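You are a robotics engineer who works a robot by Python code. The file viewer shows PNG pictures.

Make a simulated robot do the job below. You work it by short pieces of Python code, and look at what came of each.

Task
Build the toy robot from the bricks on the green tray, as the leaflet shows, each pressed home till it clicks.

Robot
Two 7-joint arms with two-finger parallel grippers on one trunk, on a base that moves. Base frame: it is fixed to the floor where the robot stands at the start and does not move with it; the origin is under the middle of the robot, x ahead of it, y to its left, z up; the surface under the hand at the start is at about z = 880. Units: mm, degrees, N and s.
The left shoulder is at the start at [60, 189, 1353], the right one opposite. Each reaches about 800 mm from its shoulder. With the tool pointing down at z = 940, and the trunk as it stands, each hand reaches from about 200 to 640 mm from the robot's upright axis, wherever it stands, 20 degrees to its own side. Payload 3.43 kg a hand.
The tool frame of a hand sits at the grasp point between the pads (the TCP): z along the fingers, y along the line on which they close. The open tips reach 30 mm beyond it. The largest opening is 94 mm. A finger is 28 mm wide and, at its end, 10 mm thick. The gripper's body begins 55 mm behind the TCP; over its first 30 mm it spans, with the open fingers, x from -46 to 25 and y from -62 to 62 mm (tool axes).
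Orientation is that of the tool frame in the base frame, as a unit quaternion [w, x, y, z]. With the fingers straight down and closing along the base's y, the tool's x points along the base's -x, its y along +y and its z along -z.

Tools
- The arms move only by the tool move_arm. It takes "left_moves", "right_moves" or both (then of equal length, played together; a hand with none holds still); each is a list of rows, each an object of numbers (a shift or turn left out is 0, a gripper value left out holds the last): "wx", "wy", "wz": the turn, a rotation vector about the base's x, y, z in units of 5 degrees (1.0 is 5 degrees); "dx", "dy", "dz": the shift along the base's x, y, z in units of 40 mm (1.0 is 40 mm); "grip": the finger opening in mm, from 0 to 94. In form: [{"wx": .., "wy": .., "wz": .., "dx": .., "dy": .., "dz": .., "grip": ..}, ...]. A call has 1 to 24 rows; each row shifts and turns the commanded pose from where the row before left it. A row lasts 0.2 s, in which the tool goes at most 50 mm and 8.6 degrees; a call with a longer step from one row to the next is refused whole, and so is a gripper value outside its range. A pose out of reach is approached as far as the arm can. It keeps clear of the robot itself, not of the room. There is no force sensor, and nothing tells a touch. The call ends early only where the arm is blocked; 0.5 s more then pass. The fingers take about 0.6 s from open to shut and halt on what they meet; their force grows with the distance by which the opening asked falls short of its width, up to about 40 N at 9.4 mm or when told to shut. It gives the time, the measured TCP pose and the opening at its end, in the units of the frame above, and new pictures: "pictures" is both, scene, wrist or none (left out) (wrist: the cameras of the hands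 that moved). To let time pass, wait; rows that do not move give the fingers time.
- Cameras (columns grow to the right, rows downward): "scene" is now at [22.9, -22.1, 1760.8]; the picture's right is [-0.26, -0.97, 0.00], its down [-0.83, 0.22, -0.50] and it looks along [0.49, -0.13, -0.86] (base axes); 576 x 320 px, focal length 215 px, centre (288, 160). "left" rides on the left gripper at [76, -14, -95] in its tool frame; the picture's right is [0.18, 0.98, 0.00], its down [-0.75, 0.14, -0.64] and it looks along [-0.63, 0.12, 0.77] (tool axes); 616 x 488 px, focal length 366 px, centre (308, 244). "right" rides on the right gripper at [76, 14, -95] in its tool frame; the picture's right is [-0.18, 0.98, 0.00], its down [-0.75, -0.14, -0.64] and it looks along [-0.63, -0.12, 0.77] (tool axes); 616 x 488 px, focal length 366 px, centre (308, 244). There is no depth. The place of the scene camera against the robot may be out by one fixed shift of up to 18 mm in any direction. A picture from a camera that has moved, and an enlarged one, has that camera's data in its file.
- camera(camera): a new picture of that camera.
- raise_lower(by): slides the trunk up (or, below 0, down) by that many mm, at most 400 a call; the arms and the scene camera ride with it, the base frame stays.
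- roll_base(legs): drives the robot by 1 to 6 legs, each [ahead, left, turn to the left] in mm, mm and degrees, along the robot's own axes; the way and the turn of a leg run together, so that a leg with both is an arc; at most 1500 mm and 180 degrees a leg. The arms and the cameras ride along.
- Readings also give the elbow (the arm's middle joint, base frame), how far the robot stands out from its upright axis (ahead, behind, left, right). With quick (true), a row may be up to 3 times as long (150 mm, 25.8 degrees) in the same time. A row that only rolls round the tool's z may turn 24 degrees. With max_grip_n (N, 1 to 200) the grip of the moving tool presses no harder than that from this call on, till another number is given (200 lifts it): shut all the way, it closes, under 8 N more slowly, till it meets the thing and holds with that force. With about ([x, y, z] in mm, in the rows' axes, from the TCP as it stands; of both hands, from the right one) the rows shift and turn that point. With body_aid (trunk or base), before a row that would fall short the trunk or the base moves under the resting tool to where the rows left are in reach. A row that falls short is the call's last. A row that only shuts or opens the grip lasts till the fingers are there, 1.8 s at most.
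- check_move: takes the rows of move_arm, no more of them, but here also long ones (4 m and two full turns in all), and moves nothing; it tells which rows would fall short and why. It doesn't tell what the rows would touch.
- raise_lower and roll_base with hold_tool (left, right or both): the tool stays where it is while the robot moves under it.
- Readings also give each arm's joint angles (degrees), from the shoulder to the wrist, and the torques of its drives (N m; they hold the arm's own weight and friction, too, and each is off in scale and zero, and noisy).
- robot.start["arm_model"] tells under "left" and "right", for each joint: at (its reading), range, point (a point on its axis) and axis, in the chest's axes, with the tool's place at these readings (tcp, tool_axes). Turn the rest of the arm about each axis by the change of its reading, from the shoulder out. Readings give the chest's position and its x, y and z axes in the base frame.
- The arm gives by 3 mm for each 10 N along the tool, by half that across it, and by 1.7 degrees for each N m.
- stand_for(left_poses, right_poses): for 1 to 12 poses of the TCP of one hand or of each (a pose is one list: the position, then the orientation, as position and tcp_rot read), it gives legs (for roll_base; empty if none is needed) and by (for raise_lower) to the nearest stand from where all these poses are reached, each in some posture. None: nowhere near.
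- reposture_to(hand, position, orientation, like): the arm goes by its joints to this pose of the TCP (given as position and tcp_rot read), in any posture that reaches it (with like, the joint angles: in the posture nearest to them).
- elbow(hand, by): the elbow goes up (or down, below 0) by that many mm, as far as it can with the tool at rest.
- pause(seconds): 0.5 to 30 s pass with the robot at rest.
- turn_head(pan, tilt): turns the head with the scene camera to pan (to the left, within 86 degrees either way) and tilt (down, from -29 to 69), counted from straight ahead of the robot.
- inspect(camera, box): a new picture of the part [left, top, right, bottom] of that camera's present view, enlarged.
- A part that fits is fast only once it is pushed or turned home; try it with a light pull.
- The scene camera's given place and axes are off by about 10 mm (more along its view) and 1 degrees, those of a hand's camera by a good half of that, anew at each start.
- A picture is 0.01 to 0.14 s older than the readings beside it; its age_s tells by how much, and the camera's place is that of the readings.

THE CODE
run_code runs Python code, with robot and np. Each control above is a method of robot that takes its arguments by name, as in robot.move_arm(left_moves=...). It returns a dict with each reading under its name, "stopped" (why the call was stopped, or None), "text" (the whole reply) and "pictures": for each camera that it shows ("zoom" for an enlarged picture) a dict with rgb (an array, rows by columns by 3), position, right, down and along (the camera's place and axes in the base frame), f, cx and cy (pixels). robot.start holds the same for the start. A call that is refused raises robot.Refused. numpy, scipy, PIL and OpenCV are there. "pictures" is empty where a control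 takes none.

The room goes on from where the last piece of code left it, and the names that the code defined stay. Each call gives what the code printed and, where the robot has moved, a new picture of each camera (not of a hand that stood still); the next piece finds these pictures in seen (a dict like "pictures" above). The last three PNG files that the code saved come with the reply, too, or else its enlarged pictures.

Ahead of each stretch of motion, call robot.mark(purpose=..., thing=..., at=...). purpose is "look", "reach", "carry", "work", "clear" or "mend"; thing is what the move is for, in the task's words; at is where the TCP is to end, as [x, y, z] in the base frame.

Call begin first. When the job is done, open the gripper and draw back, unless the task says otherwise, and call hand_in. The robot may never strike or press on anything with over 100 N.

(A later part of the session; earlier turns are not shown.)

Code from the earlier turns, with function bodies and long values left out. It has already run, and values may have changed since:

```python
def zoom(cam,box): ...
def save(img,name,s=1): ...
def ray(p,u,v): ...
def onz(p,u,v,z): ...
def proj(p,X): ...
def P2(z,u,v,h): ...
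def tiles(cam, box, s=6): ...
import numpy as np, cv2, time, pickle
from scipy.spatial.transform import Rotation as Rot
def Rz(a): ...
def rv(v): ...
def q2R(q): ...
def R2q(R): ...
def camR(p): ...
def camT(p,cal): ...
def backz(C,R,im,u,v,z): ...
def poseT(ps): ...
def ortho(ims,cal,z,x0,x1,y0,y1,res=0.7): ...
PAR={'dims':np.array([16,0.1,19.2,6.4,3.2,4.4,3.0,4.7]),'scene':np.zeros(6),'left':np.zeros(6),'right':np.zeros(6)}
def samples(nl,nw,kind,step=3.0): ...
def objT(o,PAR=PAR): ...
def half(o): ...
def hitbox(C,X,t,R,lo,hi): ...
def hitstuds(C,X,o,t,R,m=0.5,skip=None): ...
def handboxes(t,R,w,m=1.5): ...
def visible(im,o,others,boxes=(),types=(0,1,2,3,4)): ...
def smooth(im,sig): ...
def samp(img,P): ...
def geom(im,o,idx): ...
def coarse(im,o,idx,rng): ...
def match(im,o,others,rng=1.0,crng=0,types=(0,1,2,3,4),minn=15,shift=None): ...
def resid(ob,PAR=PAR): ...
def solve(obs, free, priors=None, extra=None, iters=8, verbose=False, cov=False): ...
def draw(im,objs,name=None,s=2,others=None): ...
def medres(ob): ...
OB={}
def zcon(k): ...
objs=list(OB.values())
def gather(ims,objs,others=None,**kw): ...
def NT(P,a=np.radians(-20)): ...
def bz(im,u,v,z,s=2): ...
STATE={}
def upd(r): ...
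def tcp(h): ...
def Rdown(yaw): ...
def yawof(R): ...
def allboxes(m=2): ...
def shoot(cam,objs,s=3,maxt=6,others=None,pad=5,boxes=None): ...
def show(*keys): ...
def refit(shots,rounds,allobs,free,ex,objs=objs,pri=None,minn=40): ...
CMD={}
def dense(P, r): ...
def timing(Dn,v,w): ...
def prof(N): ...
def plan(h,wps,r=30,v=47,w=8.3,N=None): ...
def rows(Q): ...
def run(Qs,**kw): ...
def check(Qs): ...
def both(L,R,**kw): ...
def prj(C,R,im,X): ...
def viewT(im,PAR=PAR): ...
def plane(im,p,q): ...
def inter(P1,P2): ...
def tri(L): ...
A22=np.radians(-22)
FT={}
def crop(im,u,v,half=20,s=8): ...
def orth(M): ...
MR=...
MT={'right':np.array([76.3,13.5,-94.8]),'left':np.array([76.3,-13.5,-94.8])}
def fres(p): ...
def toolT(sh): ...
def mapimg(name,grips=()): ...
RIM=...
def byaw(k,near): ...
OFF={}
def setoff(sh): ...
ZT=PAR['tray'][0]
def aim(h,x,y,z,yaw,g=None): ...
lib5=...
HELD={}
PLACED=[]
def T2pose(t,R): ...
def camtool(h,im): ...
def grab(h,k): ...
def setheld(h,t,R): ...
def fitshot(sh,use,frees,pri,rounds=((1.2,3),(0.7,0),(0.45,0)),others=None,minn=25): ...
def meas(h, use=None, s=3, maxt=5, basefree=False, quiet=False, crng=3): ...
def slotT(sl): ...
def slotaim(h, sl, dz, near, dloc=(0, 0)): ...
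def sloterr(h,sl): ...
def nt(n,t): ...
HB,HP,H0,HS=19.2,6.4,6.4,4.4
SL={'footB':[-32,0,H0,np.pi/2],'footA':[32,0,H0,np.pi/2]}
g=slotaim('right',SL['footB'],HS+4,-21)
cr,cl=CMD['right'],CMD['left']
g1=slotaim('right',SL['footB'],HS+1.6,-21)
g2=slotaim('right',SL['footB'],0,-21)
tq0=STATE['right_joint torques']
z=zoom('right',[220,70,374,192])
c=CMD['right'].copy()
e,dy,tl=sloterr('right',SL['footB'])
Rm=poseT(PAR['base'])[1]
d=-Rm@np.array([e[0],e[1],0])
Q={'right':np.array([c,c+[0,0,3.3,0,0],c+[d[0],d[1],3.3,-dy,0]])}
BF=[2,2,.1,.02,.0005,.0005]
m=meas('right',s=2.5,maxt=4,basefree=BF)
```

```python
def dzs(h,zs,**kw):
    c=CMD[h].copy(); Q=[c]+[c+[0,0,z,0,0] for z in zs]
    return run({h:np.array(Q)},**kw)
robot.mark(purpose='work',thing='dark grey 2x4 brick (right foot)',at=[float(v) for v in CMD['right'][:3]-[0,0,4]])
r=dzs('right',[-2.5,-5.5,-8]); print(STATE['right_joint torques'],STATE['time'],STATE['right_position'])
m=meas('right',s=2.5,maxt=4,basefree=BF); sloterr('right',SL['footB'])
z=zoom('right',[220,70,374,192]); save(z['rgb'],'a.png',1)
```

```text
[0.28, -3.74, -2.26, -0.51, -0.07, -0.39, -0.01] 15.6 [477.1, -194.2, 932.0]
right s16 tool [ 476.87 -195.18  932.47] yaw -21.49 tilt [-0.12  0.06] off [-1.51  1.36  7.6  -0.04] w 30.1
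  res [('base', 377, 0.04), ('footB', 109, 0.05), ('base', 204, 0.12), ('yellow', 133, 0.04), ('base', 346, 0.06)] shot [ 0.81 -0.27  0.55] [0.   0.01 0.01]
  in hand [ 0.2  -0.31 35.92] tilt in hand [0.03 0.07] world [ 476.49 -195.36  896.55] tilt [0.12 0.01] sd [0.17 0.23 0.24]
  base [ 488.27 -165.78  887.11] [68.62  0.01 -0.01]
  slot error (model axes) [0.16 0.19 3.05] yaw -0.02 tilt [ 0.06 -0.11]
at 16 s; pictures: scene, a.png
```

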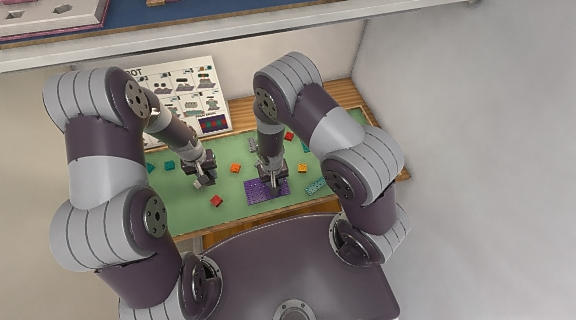

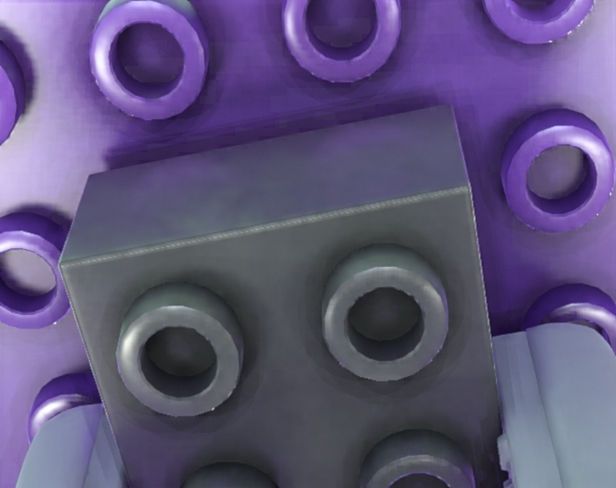

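```python
r=dzs('right',[-2,-4]); print(STATE['right_joint torques'],STATE['time'],STATE['right_position'])
m=meas('right',s=2.5,maxt=4,basefree=BF); sloterr('right',SL['footB'])
z=zoom('right',[220,70,374,192]); save(z['rgb'],'a.png',1)
```

```text
[0.28, -2.7, -1.83, -0.71, 0.02, -0.56, -0.05] 16.2 [478.3, -195.1, 929.8]
right s17 tool [ 476.98 -195.33  929.71] yaw -21.53 tilt [-0.07  0.12] off [-1.39  1.21  8.84 -0.09] w 30.1
  res [('base', 375, 0.03), ('footB', 110, 0.05), ('base', 209, 0.12), ('yellow', 133, 0.04), ('base', 339, 0.06)] shot [-0.52  0.53  0.18] [ 0.03  0.02 -0.02]
  in hand [ 0.26 -0.3  35.95] tilt in hand [-0.1   0.04] world [ 476.59 -195.44  893.76] tilt [ 0.18 -0.12] sd [0.18 0.24 0.24]
  base [ 488.43 -165.89  887.1 ] [68.57  0.01 -0.01]
  slot error (model axes) [0.17 0.23 0.26] yaw 0.01 tilt [-0.04 -0.21]
at 16 s; pictures: scene, a.png
```

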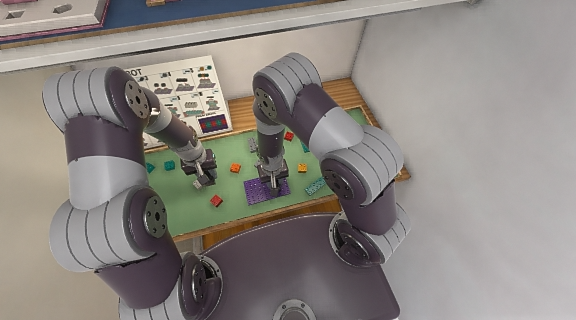

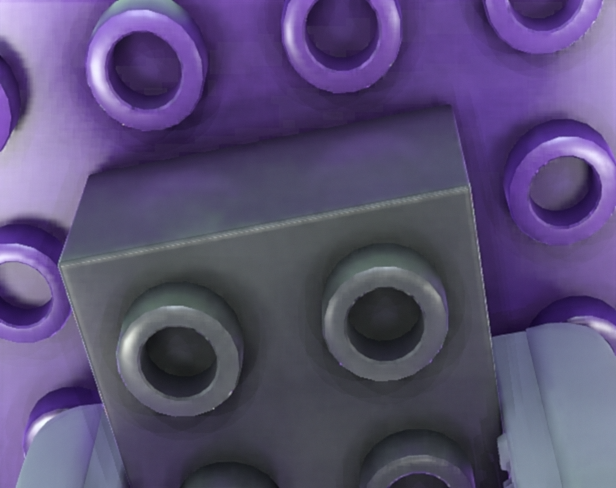

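```python
r=dzs('right',[-2.5,-2.5,2,6.5,10.2,10.2]); print(STATE['right_joint torques'],STATE['time'],STATE['right_position'])
BF2=[2,2,2,.02,.02,.02]
m=meas('right',s=2.5,maxt=5,basefree=BF2); sloterr('right',SL['footB'])
z=zoom('right',[220,70,374,192]); save(z['rgb'],'a.png',1)
```

```text
[0.12, -8.12, -5.64, -1.06, -0.17, 0.04, -0.05] 17.5 [478.4, -195.3, 930.9]
right s18 tool [ 476.96 -195.94  930.66] yaw -21.55 tilt [-0.23  0.11] off [-1.42  0.6  -0.41 -0.1 ] w 30.1
  res [('base', 366, 0.03), ('footB', 106, 0.05), ('base', 201, 0.09), ('yellow', 133, 0.03), ('base', 336, 0.06), ('footB', 176, 0.04), ('base', 83, 0.08)] shot [0.04 0.17 0.51] [-0.01 -0.02 -0.  ]
  in hand [ 0.24 -0.36 35.88] tilt in hand [0.01 0.14] world [ 476.46 -196.12  894.78] tilt [0.28 0.03] sd [0.17 0.24 0.24]
  base [ 488.28 -166.51  888.  ] [68.53  0.01  0.14]
  slot error (model axes) [0.11 0.18 0.35] yaw -0.07 tilt [ 0.08 -0.11]
at 18 s; pictures: scene, a.png
```

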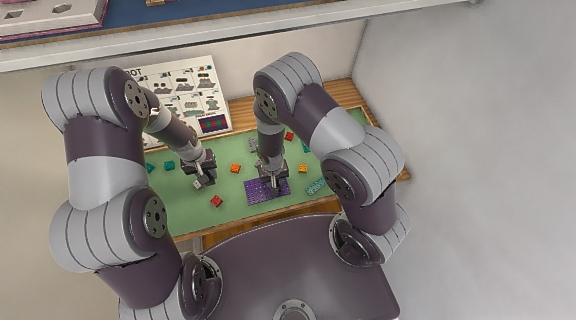

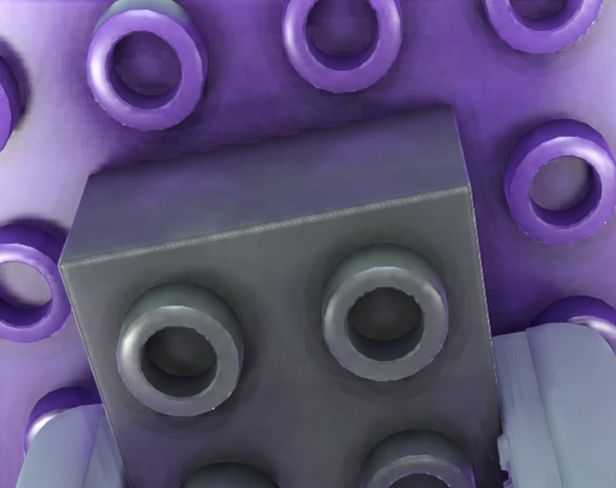

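```python
def rectpts(c,R,hx,hy,n=12):
    u=np.linspace(-1,1,n); P=np.concatenate([np.stack([u*hx,np.full(n,s_*hy)],1) for s_ in (-1,1)]+[np.stack([np.full(n,s_*hx),u*hy],1) for s_ in (-1,1)])
    return P@R[:2,:2].T+c[:2]
def sdf(P,c,R,hx,hy):
    q=np.abs((P-c[:2])@R[:2,:2])-[hx,hy]; return np.linalg.norm(np.maximum(q,0),axis=1)+np.minimum(q.max(1),0)
def room(k,yaw,w,gone=(),dx=0):
    R=Rz(np.radians(yaw)); c=PAR[k][:3]+R@[dx,0,0]; best=(99,'')
    for s_ in (-1,1):
        fc=c+R@[0,s_*(w/2+5.5),0]; P=rectpts(fc,R,14.5,5.5)
        for j,o in OB.items():
            if j==k or j in gone: continue
            t,Rj=objT(o); hh=half(o); d=min(sdf(P,t,Rj,hh[0],hh[1]).min(),sdf(rectpts(t,Rj,hh[0],hh[1]),fc,R,14.5,5.5).min())
            if d<best[0]: best=(round(d,1),j)
        a_,b_=RIM[0][1][:2],RIM[0][2][:2]; nn=np.array([-(b_-a_)[1],(b_-a_)[0]]); nn/=np.linalg.norm(nn)
        d=(-(P-a_)@nn).min()
        if d<best[0]: best=(round(d,1),'rim')
    return best
ORDER=['footB','footA','legB','legA','hip','yellow','tealA','tealC','beam','neck','redC','redA','plateC','white','plateB','tealB','orangeB','orangeA','plateA','redB']
for i,k in enumerate(ORDER[2:],2):
    a0=np.degrees(PAR[k][3]); per=90 if OB[k]['nl']==2 else 180
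    print(k,NT(PAR[k],A22)[:2],[(round(y),room(k,y,42,ORDER[:i])) for y in (a0%per+np.arange(-2,2)*per) if -170<y<130])
z=zoom('scene',[290,110,400,171]); save(z['rgb'],'a.png',2)
```

```text
legB [ 752. -287.] [(-129, (np.float64(-1.7), 'rim')), (-39, (np.float64(-0.8), 'beam')), (51, (np.float64(-1.7), 'rim'))]
legA [614.  33.] [(-159, (np.float64(19.1), 'base')), (-69, (np.float64(18.1), 'base')), (21, (np.float64(19.1), 'base')), (111, (np.float64(18.1), 'base'))]
hip [ 660. -349.] [(-125, (np.float64(78.0), 'beam')), (55, (np.float64(78.0), 'beam'))]
yellow [ 552. -123.] [(-129, (np.float64(36.6), 'plateC')), (-39, (np.float64(36.8), 'base')), (51, (np.float64(36.6), 'plateC'))]
tealA [720. 455.] [(-156, (np.float64(33.7), 'tealB')), (-66, (np.float64(31.6), 'tealB')), (24, (np.float64(33.7), 'tealB')), (114, (np.float64(31.6), 'tealB'))]
tealC [ 559. -250.] [(-109, (np.float64(-2.2), 'beam')), (-19, (np.float64(17.2), 'beam')), (71, (np.float64(-2.2), 'beam'))]
beam [ 669. -236.] [(-25, (np.float64(15.9), 'plateB'))]
neck [713.  42.] [(-22, (np.float64(60.9), 'rim'))]
redC [ 713. -115.] [(-150, (np.float64(15.5), 'plateB')), (-60, (np.float64(7.6), 'plateB')), (30, (np.float64(15.5), 'plateB')), (120, (np.float64(7.6), 'plateB'))]
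redA [549. 474.] [(-147, (99, '')), (-57, (99, '')), (33, (99, '')), (123, (99, ''))]
plateC [ 472. -155.] [(-91, (np.float64(78.2), 'base')), (89, (np.float64(78.2), 'base'))]
white [604. 254.] [(-83, (np.float64(50.2), 'redB')), (97, (np.float64(50.2), 'redB'))]
plateB [ 670. -172.] [(-23, (np.float64(57.3), 'orangeB'))]
tealB [707. 374.] [(-111, (np.float64(22.5), 'plateA')), (-21, (np.float64(19.5), 'plateA')), (69, (np.float64(22.5), 'plateA'))]
orangeB [ 757. -186.] [(-107, (np.float64(-3.6), 'rim')), (-17, (np.float64(12.2), 'rim')), (73, (np.float64(-3.6), 'rim'))]
orangeA [625. 128.] [(-140, (np.float64(35.0), 'base')), (-50, (np.float64(34.8), 'base')), (40, (np.float64(35.0), 'base'))]
plateA [739. 288.] [(-132, (np.float64(16.3), 'rim')), (48, (np.float64(16.3), 'rim'))]
redB [512. 214.] [(-165, (np.float64(71.9), 'base')), (-75, (np.float64(75.7), 'base')), (15, (np.float64(71.9), 'base')), (105, (np.float64(75.7), 'base'))]
at 18 s; pictures: a.png
```

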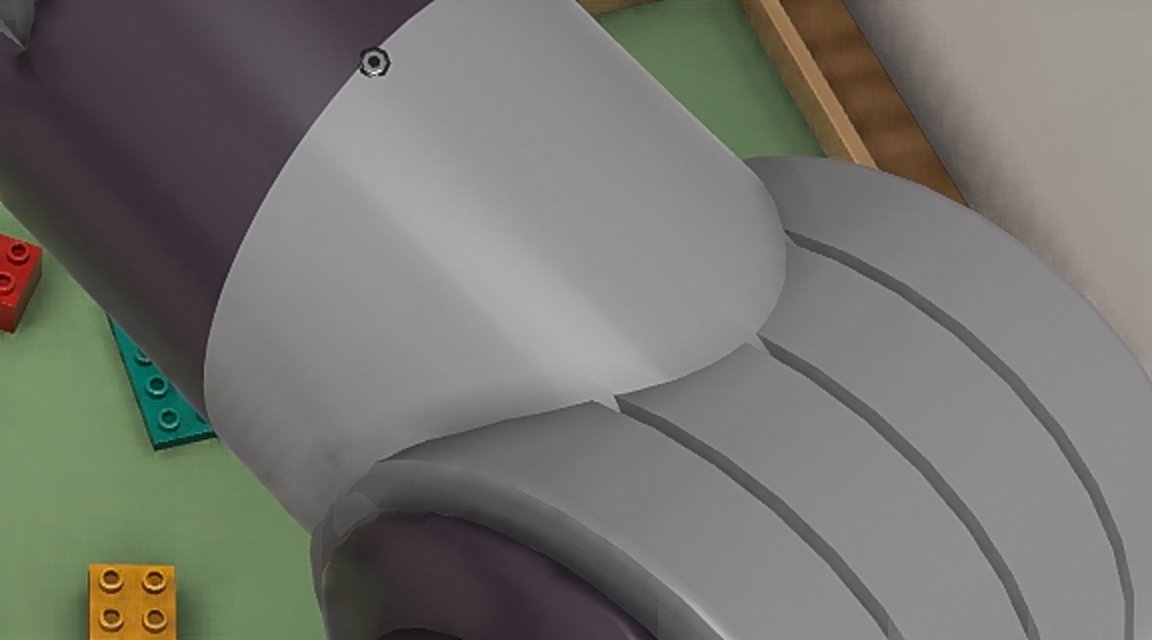

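```python
lib6 = r'''
def seat(h):
    k=HELD.pop(h)['name']; OB[k]['pose']='base'; OB[k]['off']=list(SL[k]); PLACED.append(k)
def cat(*Qs):
    out=[Qs[0]]
    for q in Qs[1:]: out.append(np.atleast_2d(q)[1:])
    return np.vstack(out)
def planfrom(c,wps,**kw):
    CMD['tmp']=np.array(c,float); Q=plan('tmp',wps,**kw); del CMD['tmp']; return Q
def hold(c,n): return np.array([c]*(n+1),float)
def pad(Qs):
    n=max(len(Q) for Q in Qs.values())
    return {h:np.vstack([Q]+[Q[-1:]]*(n-len(Q))) for h,Q in Qs.items()}
def handpts(q):
    R=Rdown(q[3]); L=[[0,0,20,28],[0,0,-20,35],[-10,35,-75,42],[-10,-35,-75,42],[-10,35,-110,42],[-10,-35,-110,42],[0,0,-160,50],[0,0,-205,55],[82,0,-100,32],[45,0,-120,25]]
    L=np.array(L,float); return q[:3]+L[:,:3]@R.T,L[:,3]
def gaps(Qs):
    Qs=dict(Qs)
    for h in ('left','right'):
        if h not in Qs: Qs[h]=CMD[h][None]
    Qs=pad(Qs); out=[]
    for a,b in zip(Qs['left'],Qs['right']):
        pa,ra=handpts(a); pb,rb=handpts(b)
        out.append(int((np.linalg.norm(pa[:,None]-pb[None],axis=2)-ra[:,None]-rb[None]).min()))
    return out
def boxdist(P,o):
    t,R=objT(o); hh=half(o); hz=(hh[2]+4.4)/2
    q=np.abs((P-t)@R-[0,0,hz])-[hh[0],hh[1],hz]
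    return np.linalg.norm(np.maximum(q,0),axis=1)+np.minimum(q.max(1),0)
def sweep(h,Q,skip=()):
    # least distance, row by row, of fingers, body, camera and held brick from all else
    out=[]
    H=HELD.get(h); sk=set(skip)|{x['name'] for x in HELD.values()}
    for i in range(len(Q)-1):
        best=(999,'')
        for f in (.25,.5,.75,1):
            q=Q[i]*(1-f)+Q[i+1]*f; R=Rdown(q[3]+OFF[h][3]); t=q[:3]+OFF[h][:3]; w=max(q[4],31)
            L=[[x,s*(w/2+y),z] for x in (-14,-7,0,7,14) for s in (-1,1) for y,z in ((0,30),(5,30),(10,30),(10,18),(16,6),(0,15),(16,-20))]
            L+=[[x,y,-55] for x in (-46,-10,25) for y in (-62,-30,0,30,62)]+[[x,y,-78] for x in (60,80,100) for y in (-32,0,32)]
            P=np.array(L,float)
            if H:
                hh=half(OB[H['name']]); u=np.linspace(-1,1,OB[H['name']]['nl']*2+1)
                B=np.array([[a*hh[0],b*hh[1],0] for a in u for b in (-1,-.5,0,.5,1)])
                P=np.vstack([P,B@H['R'].T+H['t']])
            P=P@R.T+t
            for k,o in OB.items():
                if k in sk: continue
                d=boxdist(P,o).min()
                if d<best[0]: best=(d,k)
        out.append('%s:%.0f'%(best[1],best[0]))
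    print(h,' '.join(out))
def settle(Qs,n=1):
    Qs=pad(Qs); return {h:np.vstack([Q]+[Q[-1:]]*n) for h,Q in Qs.items()}
'''
open('/workdir/lib6.py','w').write(lib6); exec(lib6)
src=open('/workdir/lib5.py').read()
src=src.replace("tb,Rb=objT(OB[k]); HELD[h].update","C_=viewT(sh['full'])[0]; v_=PAR[k][:3]-C_; PAR[k][:3]+=DB*v_/np.linalg.norm(v_)\n        tb,Rb=objT(OB[k]); HELD[h].update").replace("HELD={}   # hand -> dict(name, t, R) in tool frame\nPLACED=[]","DB=0.33")
open('/workdir/lib5b.py','w').write(src); exec(src)
PAR['base'][2]=ZT; PAR['base'][4:]=0
seat('right')
# finger step, from the picture
im=dict(FT['r60b'],cam='right'); Rc_=MR['right']@rv(PAR['right'][3:6]); C_=MT['right']+MR['right']@PAR['right'][:3]
for u,v in ((510,265),(405,262),(290,55)):
    d=Rc_@np.array([(u-im['cx'])/im['f'],(v-im['cy'])/im['f'],1]); print((C_+d*(13.8-C_[0])/d[0]).round(1))
OFF['right']=np.array([-1.45,1.0,0.3,-0.1])
c=CMD['right'].copy()
pB=PAR['legB'][:2]; yB=byaw('legB',-39)
hv=aim('right',*pB,ZT+64,yB,38)
Qr=cat(np.array([c,c+[0,0,-1.1,0,0],[*(c[:4]+[0,0,-1.1,0]),41]]))
c=Qr[-1]
Qr=cat(Qr,planfrom(c,[[c[0],c[1],968],[hv[0]-25,hv[1]+50,968,hv[3],38],hv],r=28))
g=slotaim('left',SL['footA'],HS+3,-21)
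Ql=cat(hold(CMD['left'],4),plan('left',[[g[0]+6,g[1]+8,962,g[3]],g],r=20,v=40))
Q=settle({'left':Ql,'right':Qr},1)
print(check(Q),gaps(Q)); sweep('left',Q['left']); sweep('right',Q['right'])
```

```text
[13.8 43.9  0.3]
[13.8 39.2  2.2]
[13.8 39.1 27.2]
every row is in reach [81, 81, 81, 82, 103, 119, 130, 149, 169, 181, 208, 236, 251, 251]
left white:30 white:30 white:30 white:30 white:29 white:30 orangeA:30 orangeA:32 base:30 base:15 base:3 base:3 base:3
right footB:-1 footB:-1 footB:4 footB:10 footB:22 yellow:28 yellow:36 beam:29 beam:28 beam:25 legB:16 beam:11 beam:11
at 18 s; pictures: scene
```

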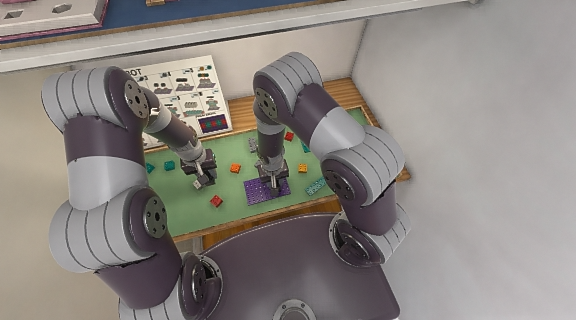

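```python
robot.mark(purpose='carry',thing='dark grey 2x4 brick (left foot)',at=[float(v) for v in g[:3]])
r=run(Q); show()
m=meas('left',s=2.5,maxt=5,basefree=BF); sloterr('left',SL['footA'])
m2=meas('right',s=2,maxt=3)
draw(m['ims'][0],objs,'a.png',1)
```

```text
left [ 499.5 -136.   935.1] yaw -20.87 tilt [-0.16  0.38] w 30.4 j [-32.8, 31.3, 31.0, 107.1, -0.5, 11.0, 34.1] elbow [449.8, -67.6, 1401.9]
right [ 592.1 -547.8  953.4] yaw -39.15 tilt [0.04 0.11] w 38.4 j [16.0, 62.5, 9.6, 59.1, 0.1, 48.6, 1.3] elbow [408.8, -408.7, 1310.1]
t 21.3 base [184.0, -25.0, -21.6] chest [186.7, -26.6, 1222.4]
left s19 tool [ 498.41 -136.21  936.58] yaw -20.90 tilt [-0.23  0.37] off [-1.6   0.52  0.85  0.08] w 30.4
  res [('footB', 226, 0.07), ('base', 170, 0.05), ('footA', 106, 0.04), ('base', 203, 0.13), ('footB', 148, 0.08), ('base', 217, 0.08), ('footA', 116, 0.04), ('footB', 85, 0.05), ('white', 34, 0.18)] shot [0.41 0.8  0.27] [ 0.11 -0.07  0.03]
  in hand [-0.46  0.03 35.74] tilt in hand [-0.02  0.16] world [ 498.7  -136.12  900.83] tilt [ 0.31 -0.23] sd [0.32 0.24 0.15]
  base [ 487.83 -166.21  887.16] [68.42 -0.01  0.01]
  slot error (model axes) [-0.03  0.96  7.28] yaw 0.36 tilt [-0.12 -0.36]
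right s20 tool [ 591.29 -547.76  953.05] yaw -39.11 tilt [-0.02  0.13] off [-0.3   1.32  2.19 -0.11] w 38.4
  res [('orangeB', 69, 0.06), ('beam', 104, 0.06), ('legB', 125, 0.05), ('legB', 64, 0.03), ('hip', 82, 0.07), ('orangeB', 118, 0.05), ('beam', 104, 0.05), ('legB', 57, 0.07)] shot [-0.49 -0.47 -1.11] [ 0.06  0.02 -0.18]
at 21 s; pictures: scene, right, left, a.png
```

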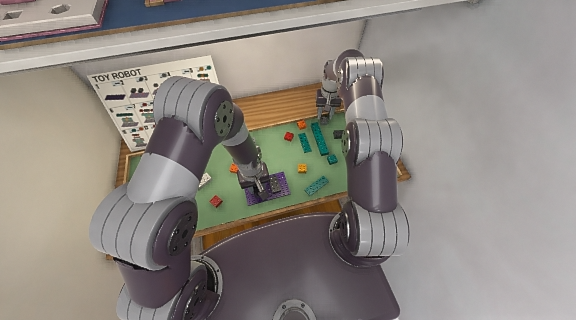

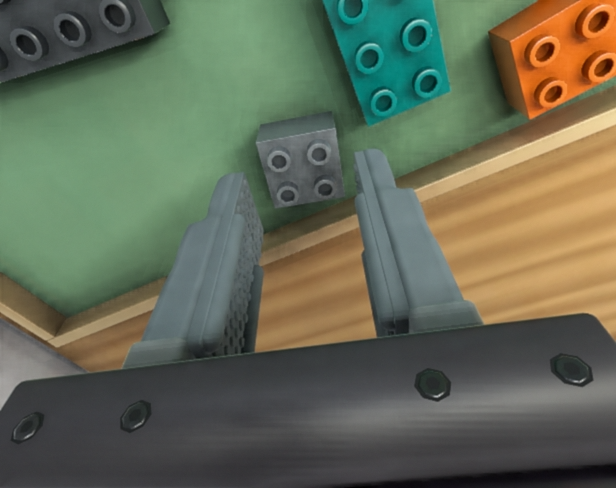

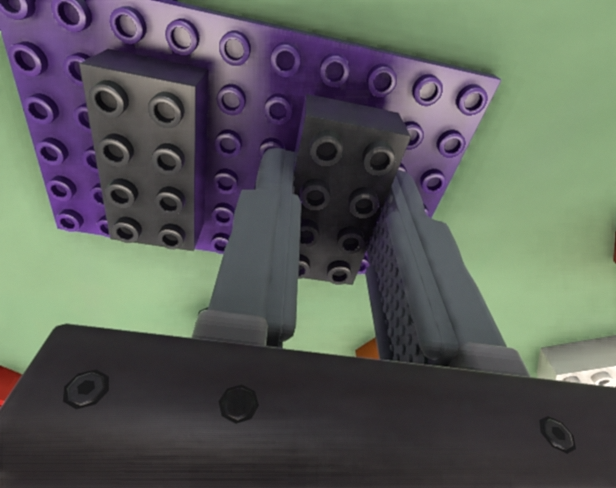

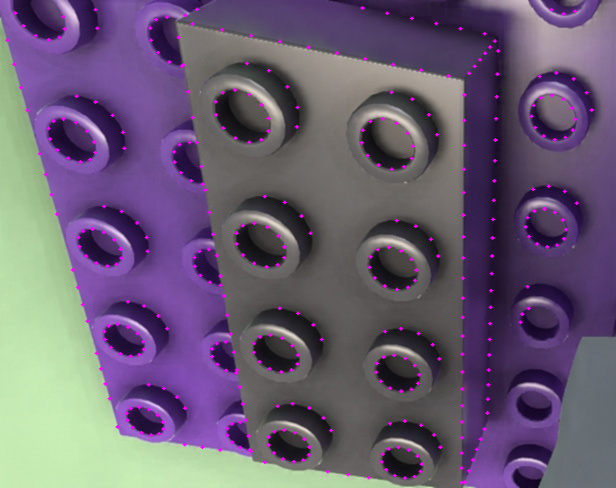

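```python
def lower(h,k,near,dz=3.6,dloc=(0,0)):
    g1=slotaim(h,SL[k],HS+1.5,near,dloc); g2=slotaim(h,SL[k],dz,near,dloc)
    return np.array([CMD[h],[*g1[:4],0],[*g2[:4],0]])
Ql=lower('left','footA',-21)
R_=Rz(np.radians(yB)); p=PAR['legB'][:3]+R_@[0.5,-1.0,0]
gr=aim('right',p[0],p[1],ZT+35,yB,38); c=CMD['right']
Qr=plan('right',[[gr[0],gr[1],c[2]-8,gr[3]],gr],r=4,v=14)
Q=settle({'left':Ql,'right':Qr},0); sweep('right',Qr,skip=['legB'])
robot.mark(purpose='work',thing='dark grey 2x4 brick (left foot)',at=[float(v) for v in Ql[-1][:3]])
r=run(Q)
m=meas('left',s=2.5,maxt=4,basefree=BF); sloterr('left',SL['footA'])
m2=meas('right',s=2,maxt=2); t,R=toolT(m2); print((PAR['legB'][:3]-t)@R)
save(np.hstack([m['full']['rgb'],m2['full']['rgb']]),'a.png')
```

```text
right beam:7 beam:0 beam:0 beam:0
left s21 tool [ 499.73 -136.41  932.85] yaw -21.23 tilt [-0.01  0.28] off [-1.04  0.43  0.8   0.11] w 30.4
  res [('footB', 216, 0.06), ('base', 174, 0.04), ('footA', 104, 0.05), ('base', 202, 0.12), ('footA', 110, 0.03), ('footB', 88, 0.06), ('footB', 141, 0.08), ('base', 212, 0.07)] shot [-0.06 -0.01 -0.67] [ 0.04 -0.01 -0.  ]
  in hand [-0.49  0.02 35.77] tilt in hand [0.03 0.22] world [ 500.19 -136.4   897.08] tilt [ 0.06 -0.06] sd [0.66 0.66 0.16]
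  base [ 488.38 -166.12  887.17] [68.39 -0.01  0.  ]
  slot error (model axes) [-0.01 -0.03  3.51] yaw 0.09 tilt [-0.04 -0.08]
right s22 tool [ 589.24 -550.16  920.78] yaw -39.14 tilt [-0.02  0.23] off [-0.95  0.33  0.81 -0.14] w 38.4
  res [('beam', 107, 0.05), ('legB', 109, 0.04), ('legB', 49, 0.03), ('hip', 58, 0.07)] shot [0.61 0.79 1.22] [ 0.02  0.03 -0.04]
[ 0.52810487  2.08455129 33.62529483]
at 23 s; pictures: scene, right, left, a.png
```

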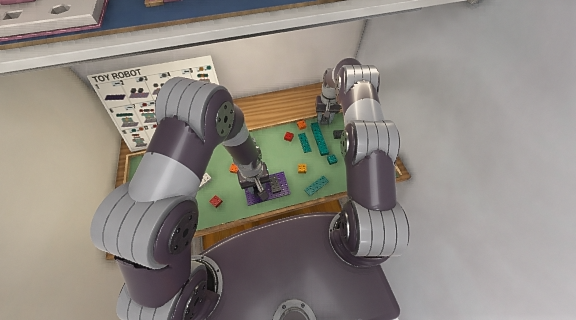

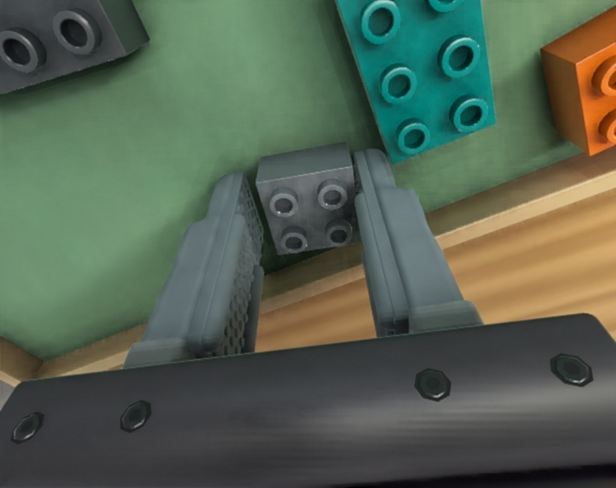

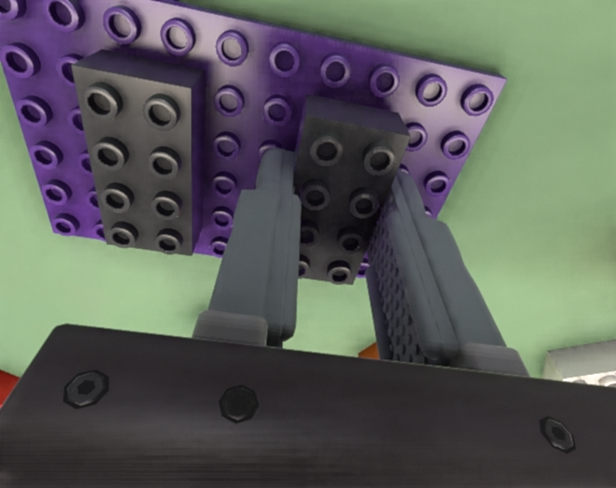

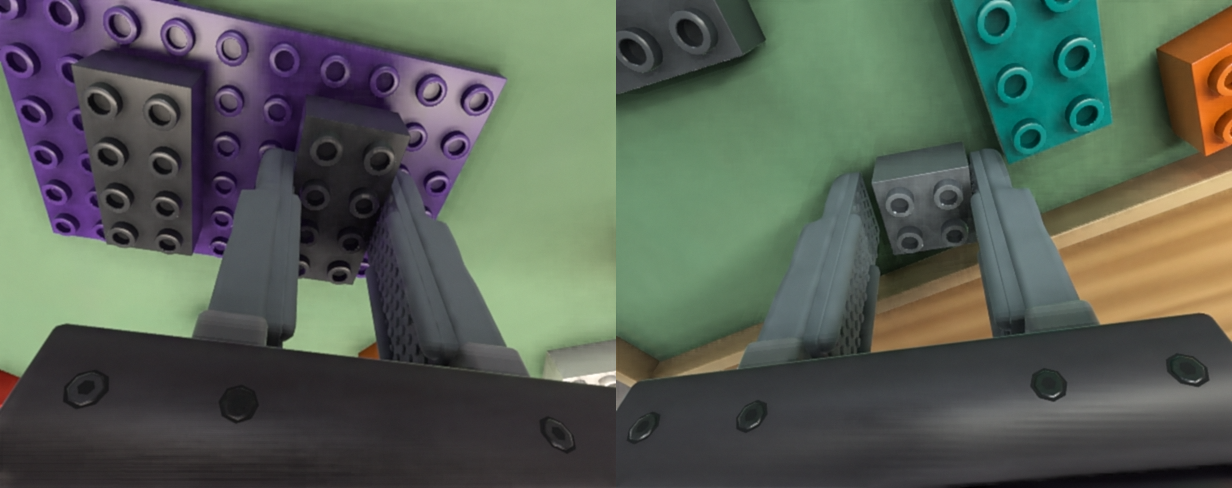

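```python
def pressQ(h,ez,defl,pull=1.4):
    # ez: height over the seat now; defl: over-travel at the seat
    c=CMD[h].copy(); z0=-ez; zb=z0-defl
    n=int(np.ceil(-zb/4.0)); zs=[zb*(i+1)/n for i in range(n)]+[zb]+[zb+defl*0.55,z0+pull*0.3,z0+pull]
    return np.array([c]+[c+[0,0,z,0,0] for z in zs])
Ql=pressQ('left',3.5,11.5); c=CMD['right']
Qr=np.array([c,[*c[:4],0]])
robot.mark(purpose='work',thing='dark grey 2x4 brick (left foot)',at=[float(v) for v in Ql[-1][:3]])
r=run(pad({'left':Ql,'right':Qr})); grab('right','legB')
m=meas('left',s=2.5,maxt=5,basefree=BF2); sloterr('left',SL['footA'])
m2=meas('right',s=2,maxt=2)
save(np.hstack([m['full']['rgb'],m2['full']['rgb']]),'a.png')
```

```text
STOPPED: stopped in row 5 (left hand): the arm was blocked; the commanded pose is now the measured one
time: 23.9
left_position: [500.3, -135.2, 929.8]
left_tcp_rot: [0.0, 0.184, 0.983, 0.002]
left_width: 30.4
left_joint angles: [-32.6, 32.4, 31.4, 106.3, -1.1, 9.9, 34.3]
left_joint torques: [0.33, -8.04, -7.1, -1.88, 0.3, -0.14, -0.07]
left_elbow: [451.7, -68.6, 1397.0]
right_position: [590.0, -550.1, 919.5]
right_tcp_rot: [-0.001, 0.334, 0.942, 0.003]
right_width: 30.5
right_joint angles: [16.3, 67.0, 9.9, 56.3, 0.2, 46.8, 1.0]
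right_joint torques: [0.24, -13.03, -7.62, -3.16, -0.1, -0.13, -0.07]
right_elbow: [411.3, -413.2, 1287.5]
left joints allow a turn about the tool's z of: [200.0, -140.0]
right joints allow a turn about the tool's z of: [170.0, -170.0]
trunk travel left (down, up): [-795.0, 195.0]
robot x, y, heading: [184.0, -25.0, -21.6]
stands out: [620.0, 258.0, 278.0, 391.0]
chest position: [186.4, -26.8, 1222.2]
chest axes: [[0.9293, -0.3694, -0.0018], [0.3694, 0.9293, 0.0011], [0.0013, -0.0017, 1.0]]
head pan, tilt: [-15.0, 59.7]
stopped in row 5 (left hand): the arm was blocked; the commanded pose is now the measured one
Traceback (most recent call last):
  File "code36", line 10, in <module>
    r=run(pad({'left':Ql,'right':Qr})); grab('right','legB')
RuntimeError: stopped
at 24 s; pictures: scene, right, left
```

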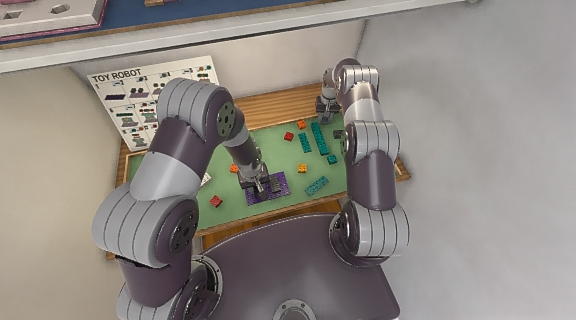

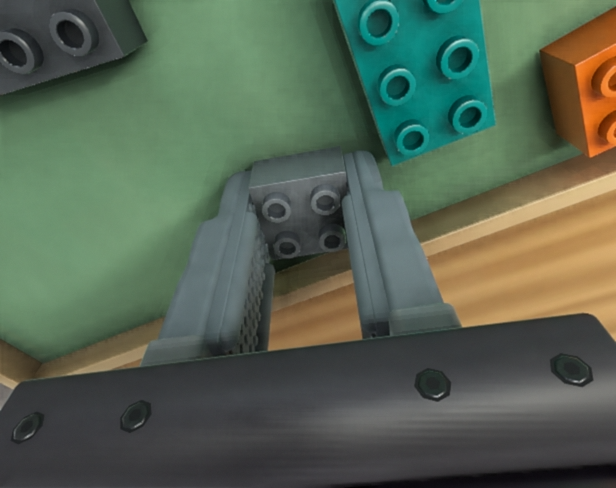

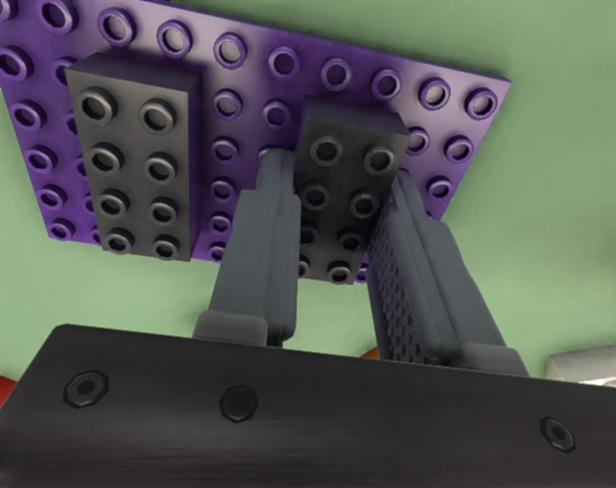

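```python
src=open('/workdir/lib3.py').read()
def run(Qs,soft=False,**kw):
    Qs=pad(Qs); n=len(next(iter(Qs.values()))); i=0
    while i<n-1:
        j=min(n-1,i+24)
        r=upd(robot.move_arm(**{h+'_moves':rows(Q[i:j+1]) for h,Q in Qs.items()},**kw))
        for h,Q in Qs.items(): CMD[h]=Q[j].copy()
        if r['stopped']:
            for h,Q in Qs.items():
                t,R=tcp(h); CMD[h]=np.array([*t,Q[j][3]+(yawof(R)-Q[j][3]+180)%360-180,Q[j][4]]); OFF[h]=np.zeros(4)
            if soft: return r
            print(r['text']); raise RuntimeError('stopped')
        i=j
    return r
for h in ('left','right'):
    t,R=tcp(h); CMD[h]=np.array([*t,yawof(R),0]); OFF[h]=np.zeros(4)
grab('right','legB'); HELD['right']['t']=np.array([0.5,-0.3,33.6])
m=meas('left',s=2.5,maxt=5,basefree=BF2); sloterr('left',SL['footA'])
m2=meas('right',s=2,maxt=2)
draw(m['ims'][0],objs,'a.png',1)
```

```text
left s23 tool [ 499.52 -136.84  928.86] yaw -21.22 tilt [-0.02  0.2 ] off [-0.78 -1.64 -0.94 -0.01] w 30.4
  res [('footB', 220, 0.06), ('base', 159, 0.04), ('footA', 101, 0.05), ('base', 193, 0.12), ('footB', 137, 0.09), ('base', 174, 0.13), ('footA', 111, 0.04), ('footB', 88, 0.05), ('base', 26, 0.06)] shot [0.03 0.06 0.03] [ 0. -0.  0.]
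  in hand [-0.5   0.02 35.78] tilt in hand [0.01 0.25] world [ 499.98 -136.88  893.08] tilt [0.1  0.04] sd [0.67 0.67 0.66]
  base [ 488.18 -166.62  886.77] [68.39 -0.03  0.06]
  slot error (model axes) [-0.01 -0.01 -0.06] yaw 0.13 tilt [ 0.03 -0.02]
right s24 tool [ 589.47 -549.76  919.97] yaw -39.15 tilt [-0.04  0.3 ] off [-0.53  0.34  0.47 -0.1 ] w 30.5
  res [('beam', 108, 0.04), ('legB', 95, 0.03), ('legB', 45, 0.03), ('hip', 56, 0.07)] shot [0.49 0.88 1.01] [ 0.02  0.01 -0.05]
  in hand [ 0.02 -0.29 31.82] tilt in hand [0.39 0.01] world [ 589.25 -549.81  888.15] tilt [-0.25 -0.05] sd [0.09 0.14 0.19]
at 24 s; pictures: a.png
```

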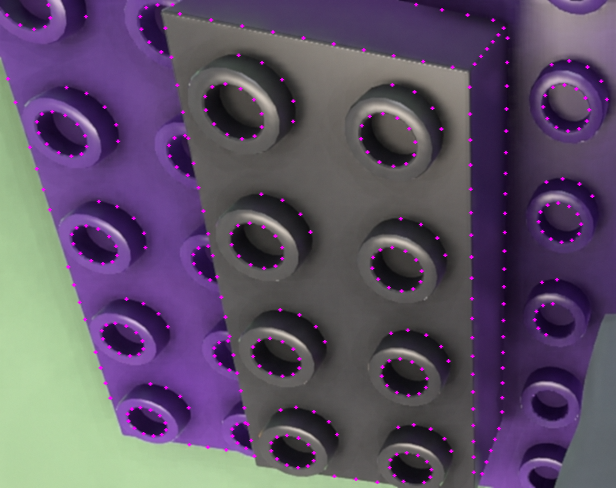

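```python
OFF['left']=np.array([-0.8,-1.2,-0.5,0.])
c=CMD['left'].copy(); Ql=np.array([c,c+[0,0,1.0,0,0],c+[0,0,2.0,0,0]])
c=CMD['right']; Qr=plan('right',[[c[0],c[1],c[2]+42],[*nt(610,-215),972,-21.6]],r=14,v=40)
sweep('right',Qr); print(gaps({'left':Ql,'right':Qr}))
robot.mark(purpose='work',thing='dark grey 2x4 brick (left foot)',at=[float(v) for v in Ql[-1][:3]])
r=run({'left':Ql,'right':Qr})
m=meas('left',s=2.5,maxt=5,basefree=BF2); sloterr('left',SL['footA'])
m2=meas('right',s=2,maxt=4)
save(np.hstack([m['full']['rgb'],m2['full']['rgb']]),'a.png')
```

```text
right beam:4 beam:5 beam:22 beam:24 beam:26 beam:28 beam:30
[254, 254, 244, 221, 202, 178, 155, 143]
left s25 tool [ 500.29 -136.78  930.56] yaw -21.27 tilt [-0.09  0.2 ] off [-0.01 -1.58 -1.24 -0.07] w 30.4
  res [('footB', 220, 0.06), ('base', 160, 0.04), ('footA', 100, 0.05), ('base', 198, 0.1), ('footB', 137, 0.09), ('base', 198, 0.1), ('footA', 115, 0.04), ('footB', 84, 0.04), ('base', 26, 0.07)] shot [-0.06 -0.01 -0.18] [ 0.  0. -0.]
  in hand [-0.48  0.01 35.75] tilt in hand [0.01 0.21] world [ 500.69 -136.82  894.8 ] tilt [0.16 0.  ] sd [0.67 0.67 0.66]
  base [ 488.83 -166.5   888.53] [68.38 -0.    0.16]
  slot error (model axes) [-0.04 -0.08 -0.09] yaw 0.07 tilt [-0. -0.]
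right s26 tool [ 483.77 -427.01  972.4 ] yaw -21.72 tilt [-0.01  0.22] off [-1.27  0.84  0.4  -0.12] w 30.5
  res [('beam', 265, 0.06), ('legB', 94, 0.05), ('hip', 190, 0.04), ('redC', 125, 0.05), ('plateB', 40, 0.04), ('beam', 168, 0.04), ('legB', 95, 0.05), ('beam', 80, 0.04), ('legB', 36, 0.03), ('tealC', 109, 0.08), ('hip', 34, 0.02), ('beam', 123, 0.05), ('legB', 52, 0.03), ('hip', 249, 0.04)] shot [ 0.3   0.3  -0.43] [-0.02 -0.02 -0.25]
  in hand [ 0.15 -0.41 31.76] tilt in hand [0.26 0.32] world [ 483.47 -427.22  940.64] tilt [-0.11  0.18] sd [0.07 0.09 0.13]
at 26 s; pictures: scene, right, a.png
```

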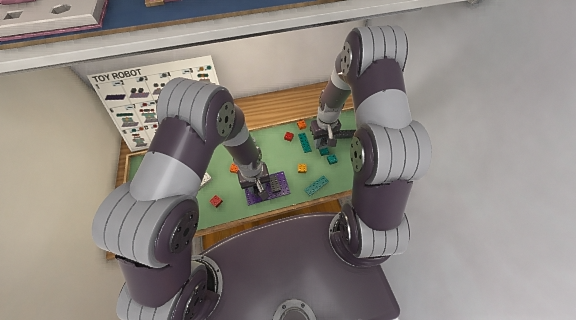

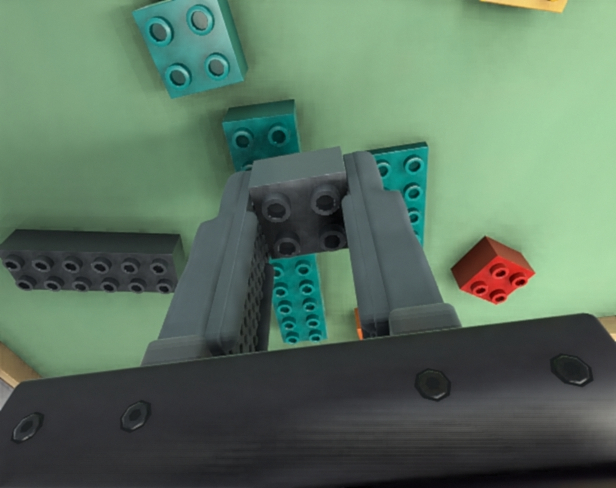

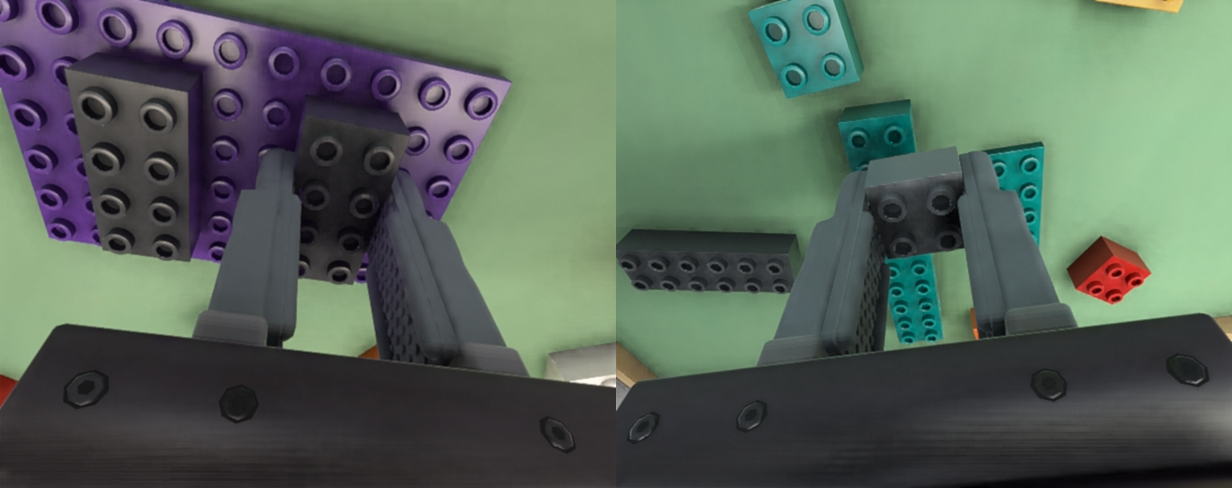

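```python
lib7 = r'''
def release(h,down,w=42):
    # set the model down again, open; the piece joins the model
    c=CMD[h].copy(); PAR['base'][2]=ZT; PAR['base'][4:]=0; seat(h)
    return np.array([c,c+[0,0,-down,0,0],[*(c[:4]+[0,0,-down,0]),w]])
def pickQ(h,c,k,near,tip=4.5,zc=None,w=46,via=(),dx=0,stop=None,r=25):
    # from commanded pose c up to zc, over, and down round brick k
    y=byaw(k,near); p=PAR[k][:3]+Rz(np.radians(y))@[dx,0,0]
    g=aim(h,p[0],p[1],ZT+30+tip,y,w); wps=[]
    if zc is not None: wps.append([c[0],c[1],zc])
    wps+=[list(v) for v in via]
    wps.append([g[0],g[1],ZT+78-OFF[h][2],g[3],w])
    if stop is not None: g[2]=ZT+30+stop-OFF[h][2]
    wps.append(g)
    return planfrom(c,wps,r=[r]*(len(wps)-2)+[18],v=45)
def closeQ(Q): return np.vstack([Q,[*Q[-1][:4],0]])
def carryQ(h,k,near,lift,via=(),hover=3.0,dloc=(0,0),r=22,top=22,c=None):
    g=slotaim(h,SL[k],HS+hover,near,dloc); c=CMD[h] if c is None else c; wps=[]
    if lift: wps.append([c[0],c[1],lift])
    wps+=[list(v) for v in via]
    wps+=[[g[0],g[1],g[2]+top,g[3]],g]
    return planfrom(c,wps,r=[r]*(len(wps)-2)+[14],v=43)
def mk(p,thing,Q): robot.mark(purpose=p,thing=thing,at=[round(float(v),1) for v in Q[-1][:3]])
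def pair(*ms): save(np.hstack([m['full']['rgb'] for m in ms]),'a.png')
'''
open('/workdir/lib7.py','w').write(lib7); exec(lib7)
z1=H0+HB; z2=z1+HB; z3=z2+HB; z4=z3+HB; z5=z4+HB; z6=z5+HB; z7=z6+HP; z8=z7+HB; z9=z8+HP; z10=z9+HB; z11=z10+HP
SL.update(legA=[32,0,z1,0],legB=[-32,0,z1,0],hip=[0,0,z2,0],tealA=[32,0,z3,0],yellow=[0,0,z3,0],tealC=[-32,0,z3,0],beam=[0,0,z4,0],
  neck=[0,0,z5,0],redA=[64,0,z5,0],redC=[-64,0,z5,0],plateC=[0,0,z6,0],white=[0,0,z7,0],plateB=[0,0,z8,0],
  tealB=[0,0,z9,0],orangeA=[32,0,z9,0],orangeB=[-32,0,z9,0],plateA=[0,0,z10,0],redB=[0,0,z11,0])
OFF['left']=np.array([-0.4,-1.4,-0.8,0.])
Q0=release('left',1.7,41)
Ql=closeQ(cat(Q0,pickQ('left',Q0[-1],'legA',21,zc=965)))
print(check({'left':Ql}),gaps({'left':Ql})); sweep('left',Ql[:-1],skip=['legA'])
mk('reach','grey 2x2 brick (left leg)',Ql)
r=run({'left':Ql}); grab('left','legA')
m=meas('left',s=2,maxt=3); pair(m)
```

```text
every row is in reach [143, 143, 143, 143, 131, 122, 116, 113, 107, 97, 98, 98]
left footA:-0 footA:-0 footA:4 footA:7 footA:17 footA:18 footA:18 footA:24 base:21 base:18
left s27 tool [ 583.12 -200.3   921.08] yaw 21.01 tilt [-0.15  0.13] off [ 0.92 -2.01 -1.38 -0.08] w 30.9
  res [('footA', 48, 0.04), ('legA', 95, 0.04), ('base', 194, 0.07), ('legA', 98, 0.03), ('neck', 70, 0.05), ('footA', 55, 0.05), ('legA', 67, 0.03), ('base', 195, 0.07)] shot [-1.02 -0.49  0.27] [-0.06 -0.01 -0.09]
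  in hand [ 1.02  0.22 32.33] tilt in hand [ 0.08 -1.63] world [ 582.   -200.38  888.75] tilt [ 0.66 -1.69] sd [0.08 0.12 0.14]
at 29 s; pictures: scene, left, a.png
```

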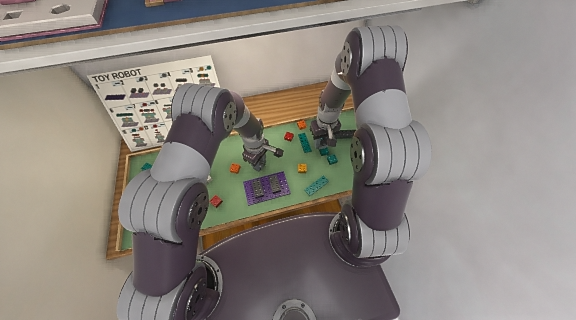

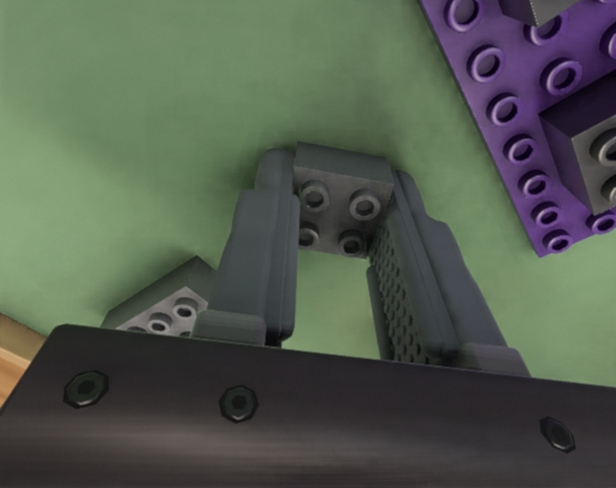

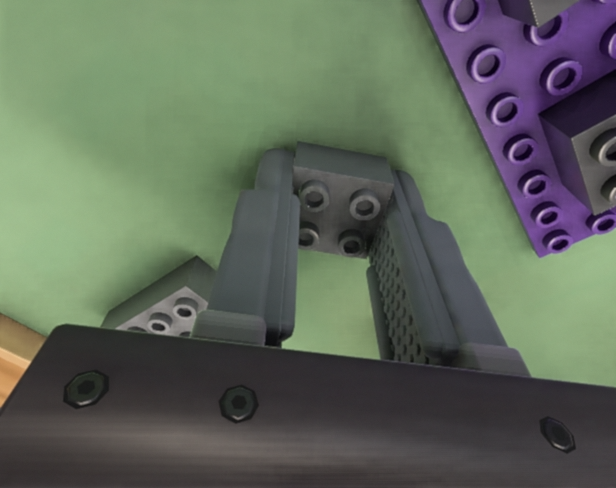

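```python
OFF['left']=np.array([0,-1.6,-1.0,0.])
Ql=carryQ('left','legA',-21.6,972,top=19); Ql=np.vstack([Ql,Ql[-1:]])
print(check({'left':Ql}),gaps({'left':Ql})); sweep('left',Ql)
mk('carry','grey 2x2 brick (left leg)',Ql)
r=run({'left':Ql})
m=meas('left',s=2.5,maxt=4,basefree=BF); sloterr('left',SL['legA']); pair(m)
```

```text
every row is in reach [98, 97, 111, 113, 117, 123, 132, 141, 143, 143]
left base:24 base:30 footA:28 footA:22 footA:22 footA:22 footA:18 footA:3 footA:3
left s28 tool [ 502.1  -136.93  952.9 ] yaw -22.17 tilt [-0.08  0.12] off [ 0.62 -1.18 -0.59 -0.09] w 30.9
  res [('footB', 231, 0.08), ('base', 246, 0.07), ('footA', 79, 0.07), ('legA', 62, 0.1), ('base', 211, 0.12), ('white', 101, 0.08), ('footB', 181, 0.08), ('base', 237, 0.09)] shot [ 0.27 -0.54 -0.16] [-0.    0.   -0.03]
  in hand [ 1.01  0.22 32.41] tilt in hand [-0.32 -1.68] world [ 501.2  -136.28  920.49] tilt [-0.26 -1.79] sd [0.33 0.24 0.34]
  base [ 488.68 -166.92  887.14] [68.53 -0.01  0.  ]
  slot error (model axes) [ 1.08 -0.43  7.75] yaw -0.12 tilt [-1.77 -0.41]
at 31 s; pictures: scene, left, a.png
```

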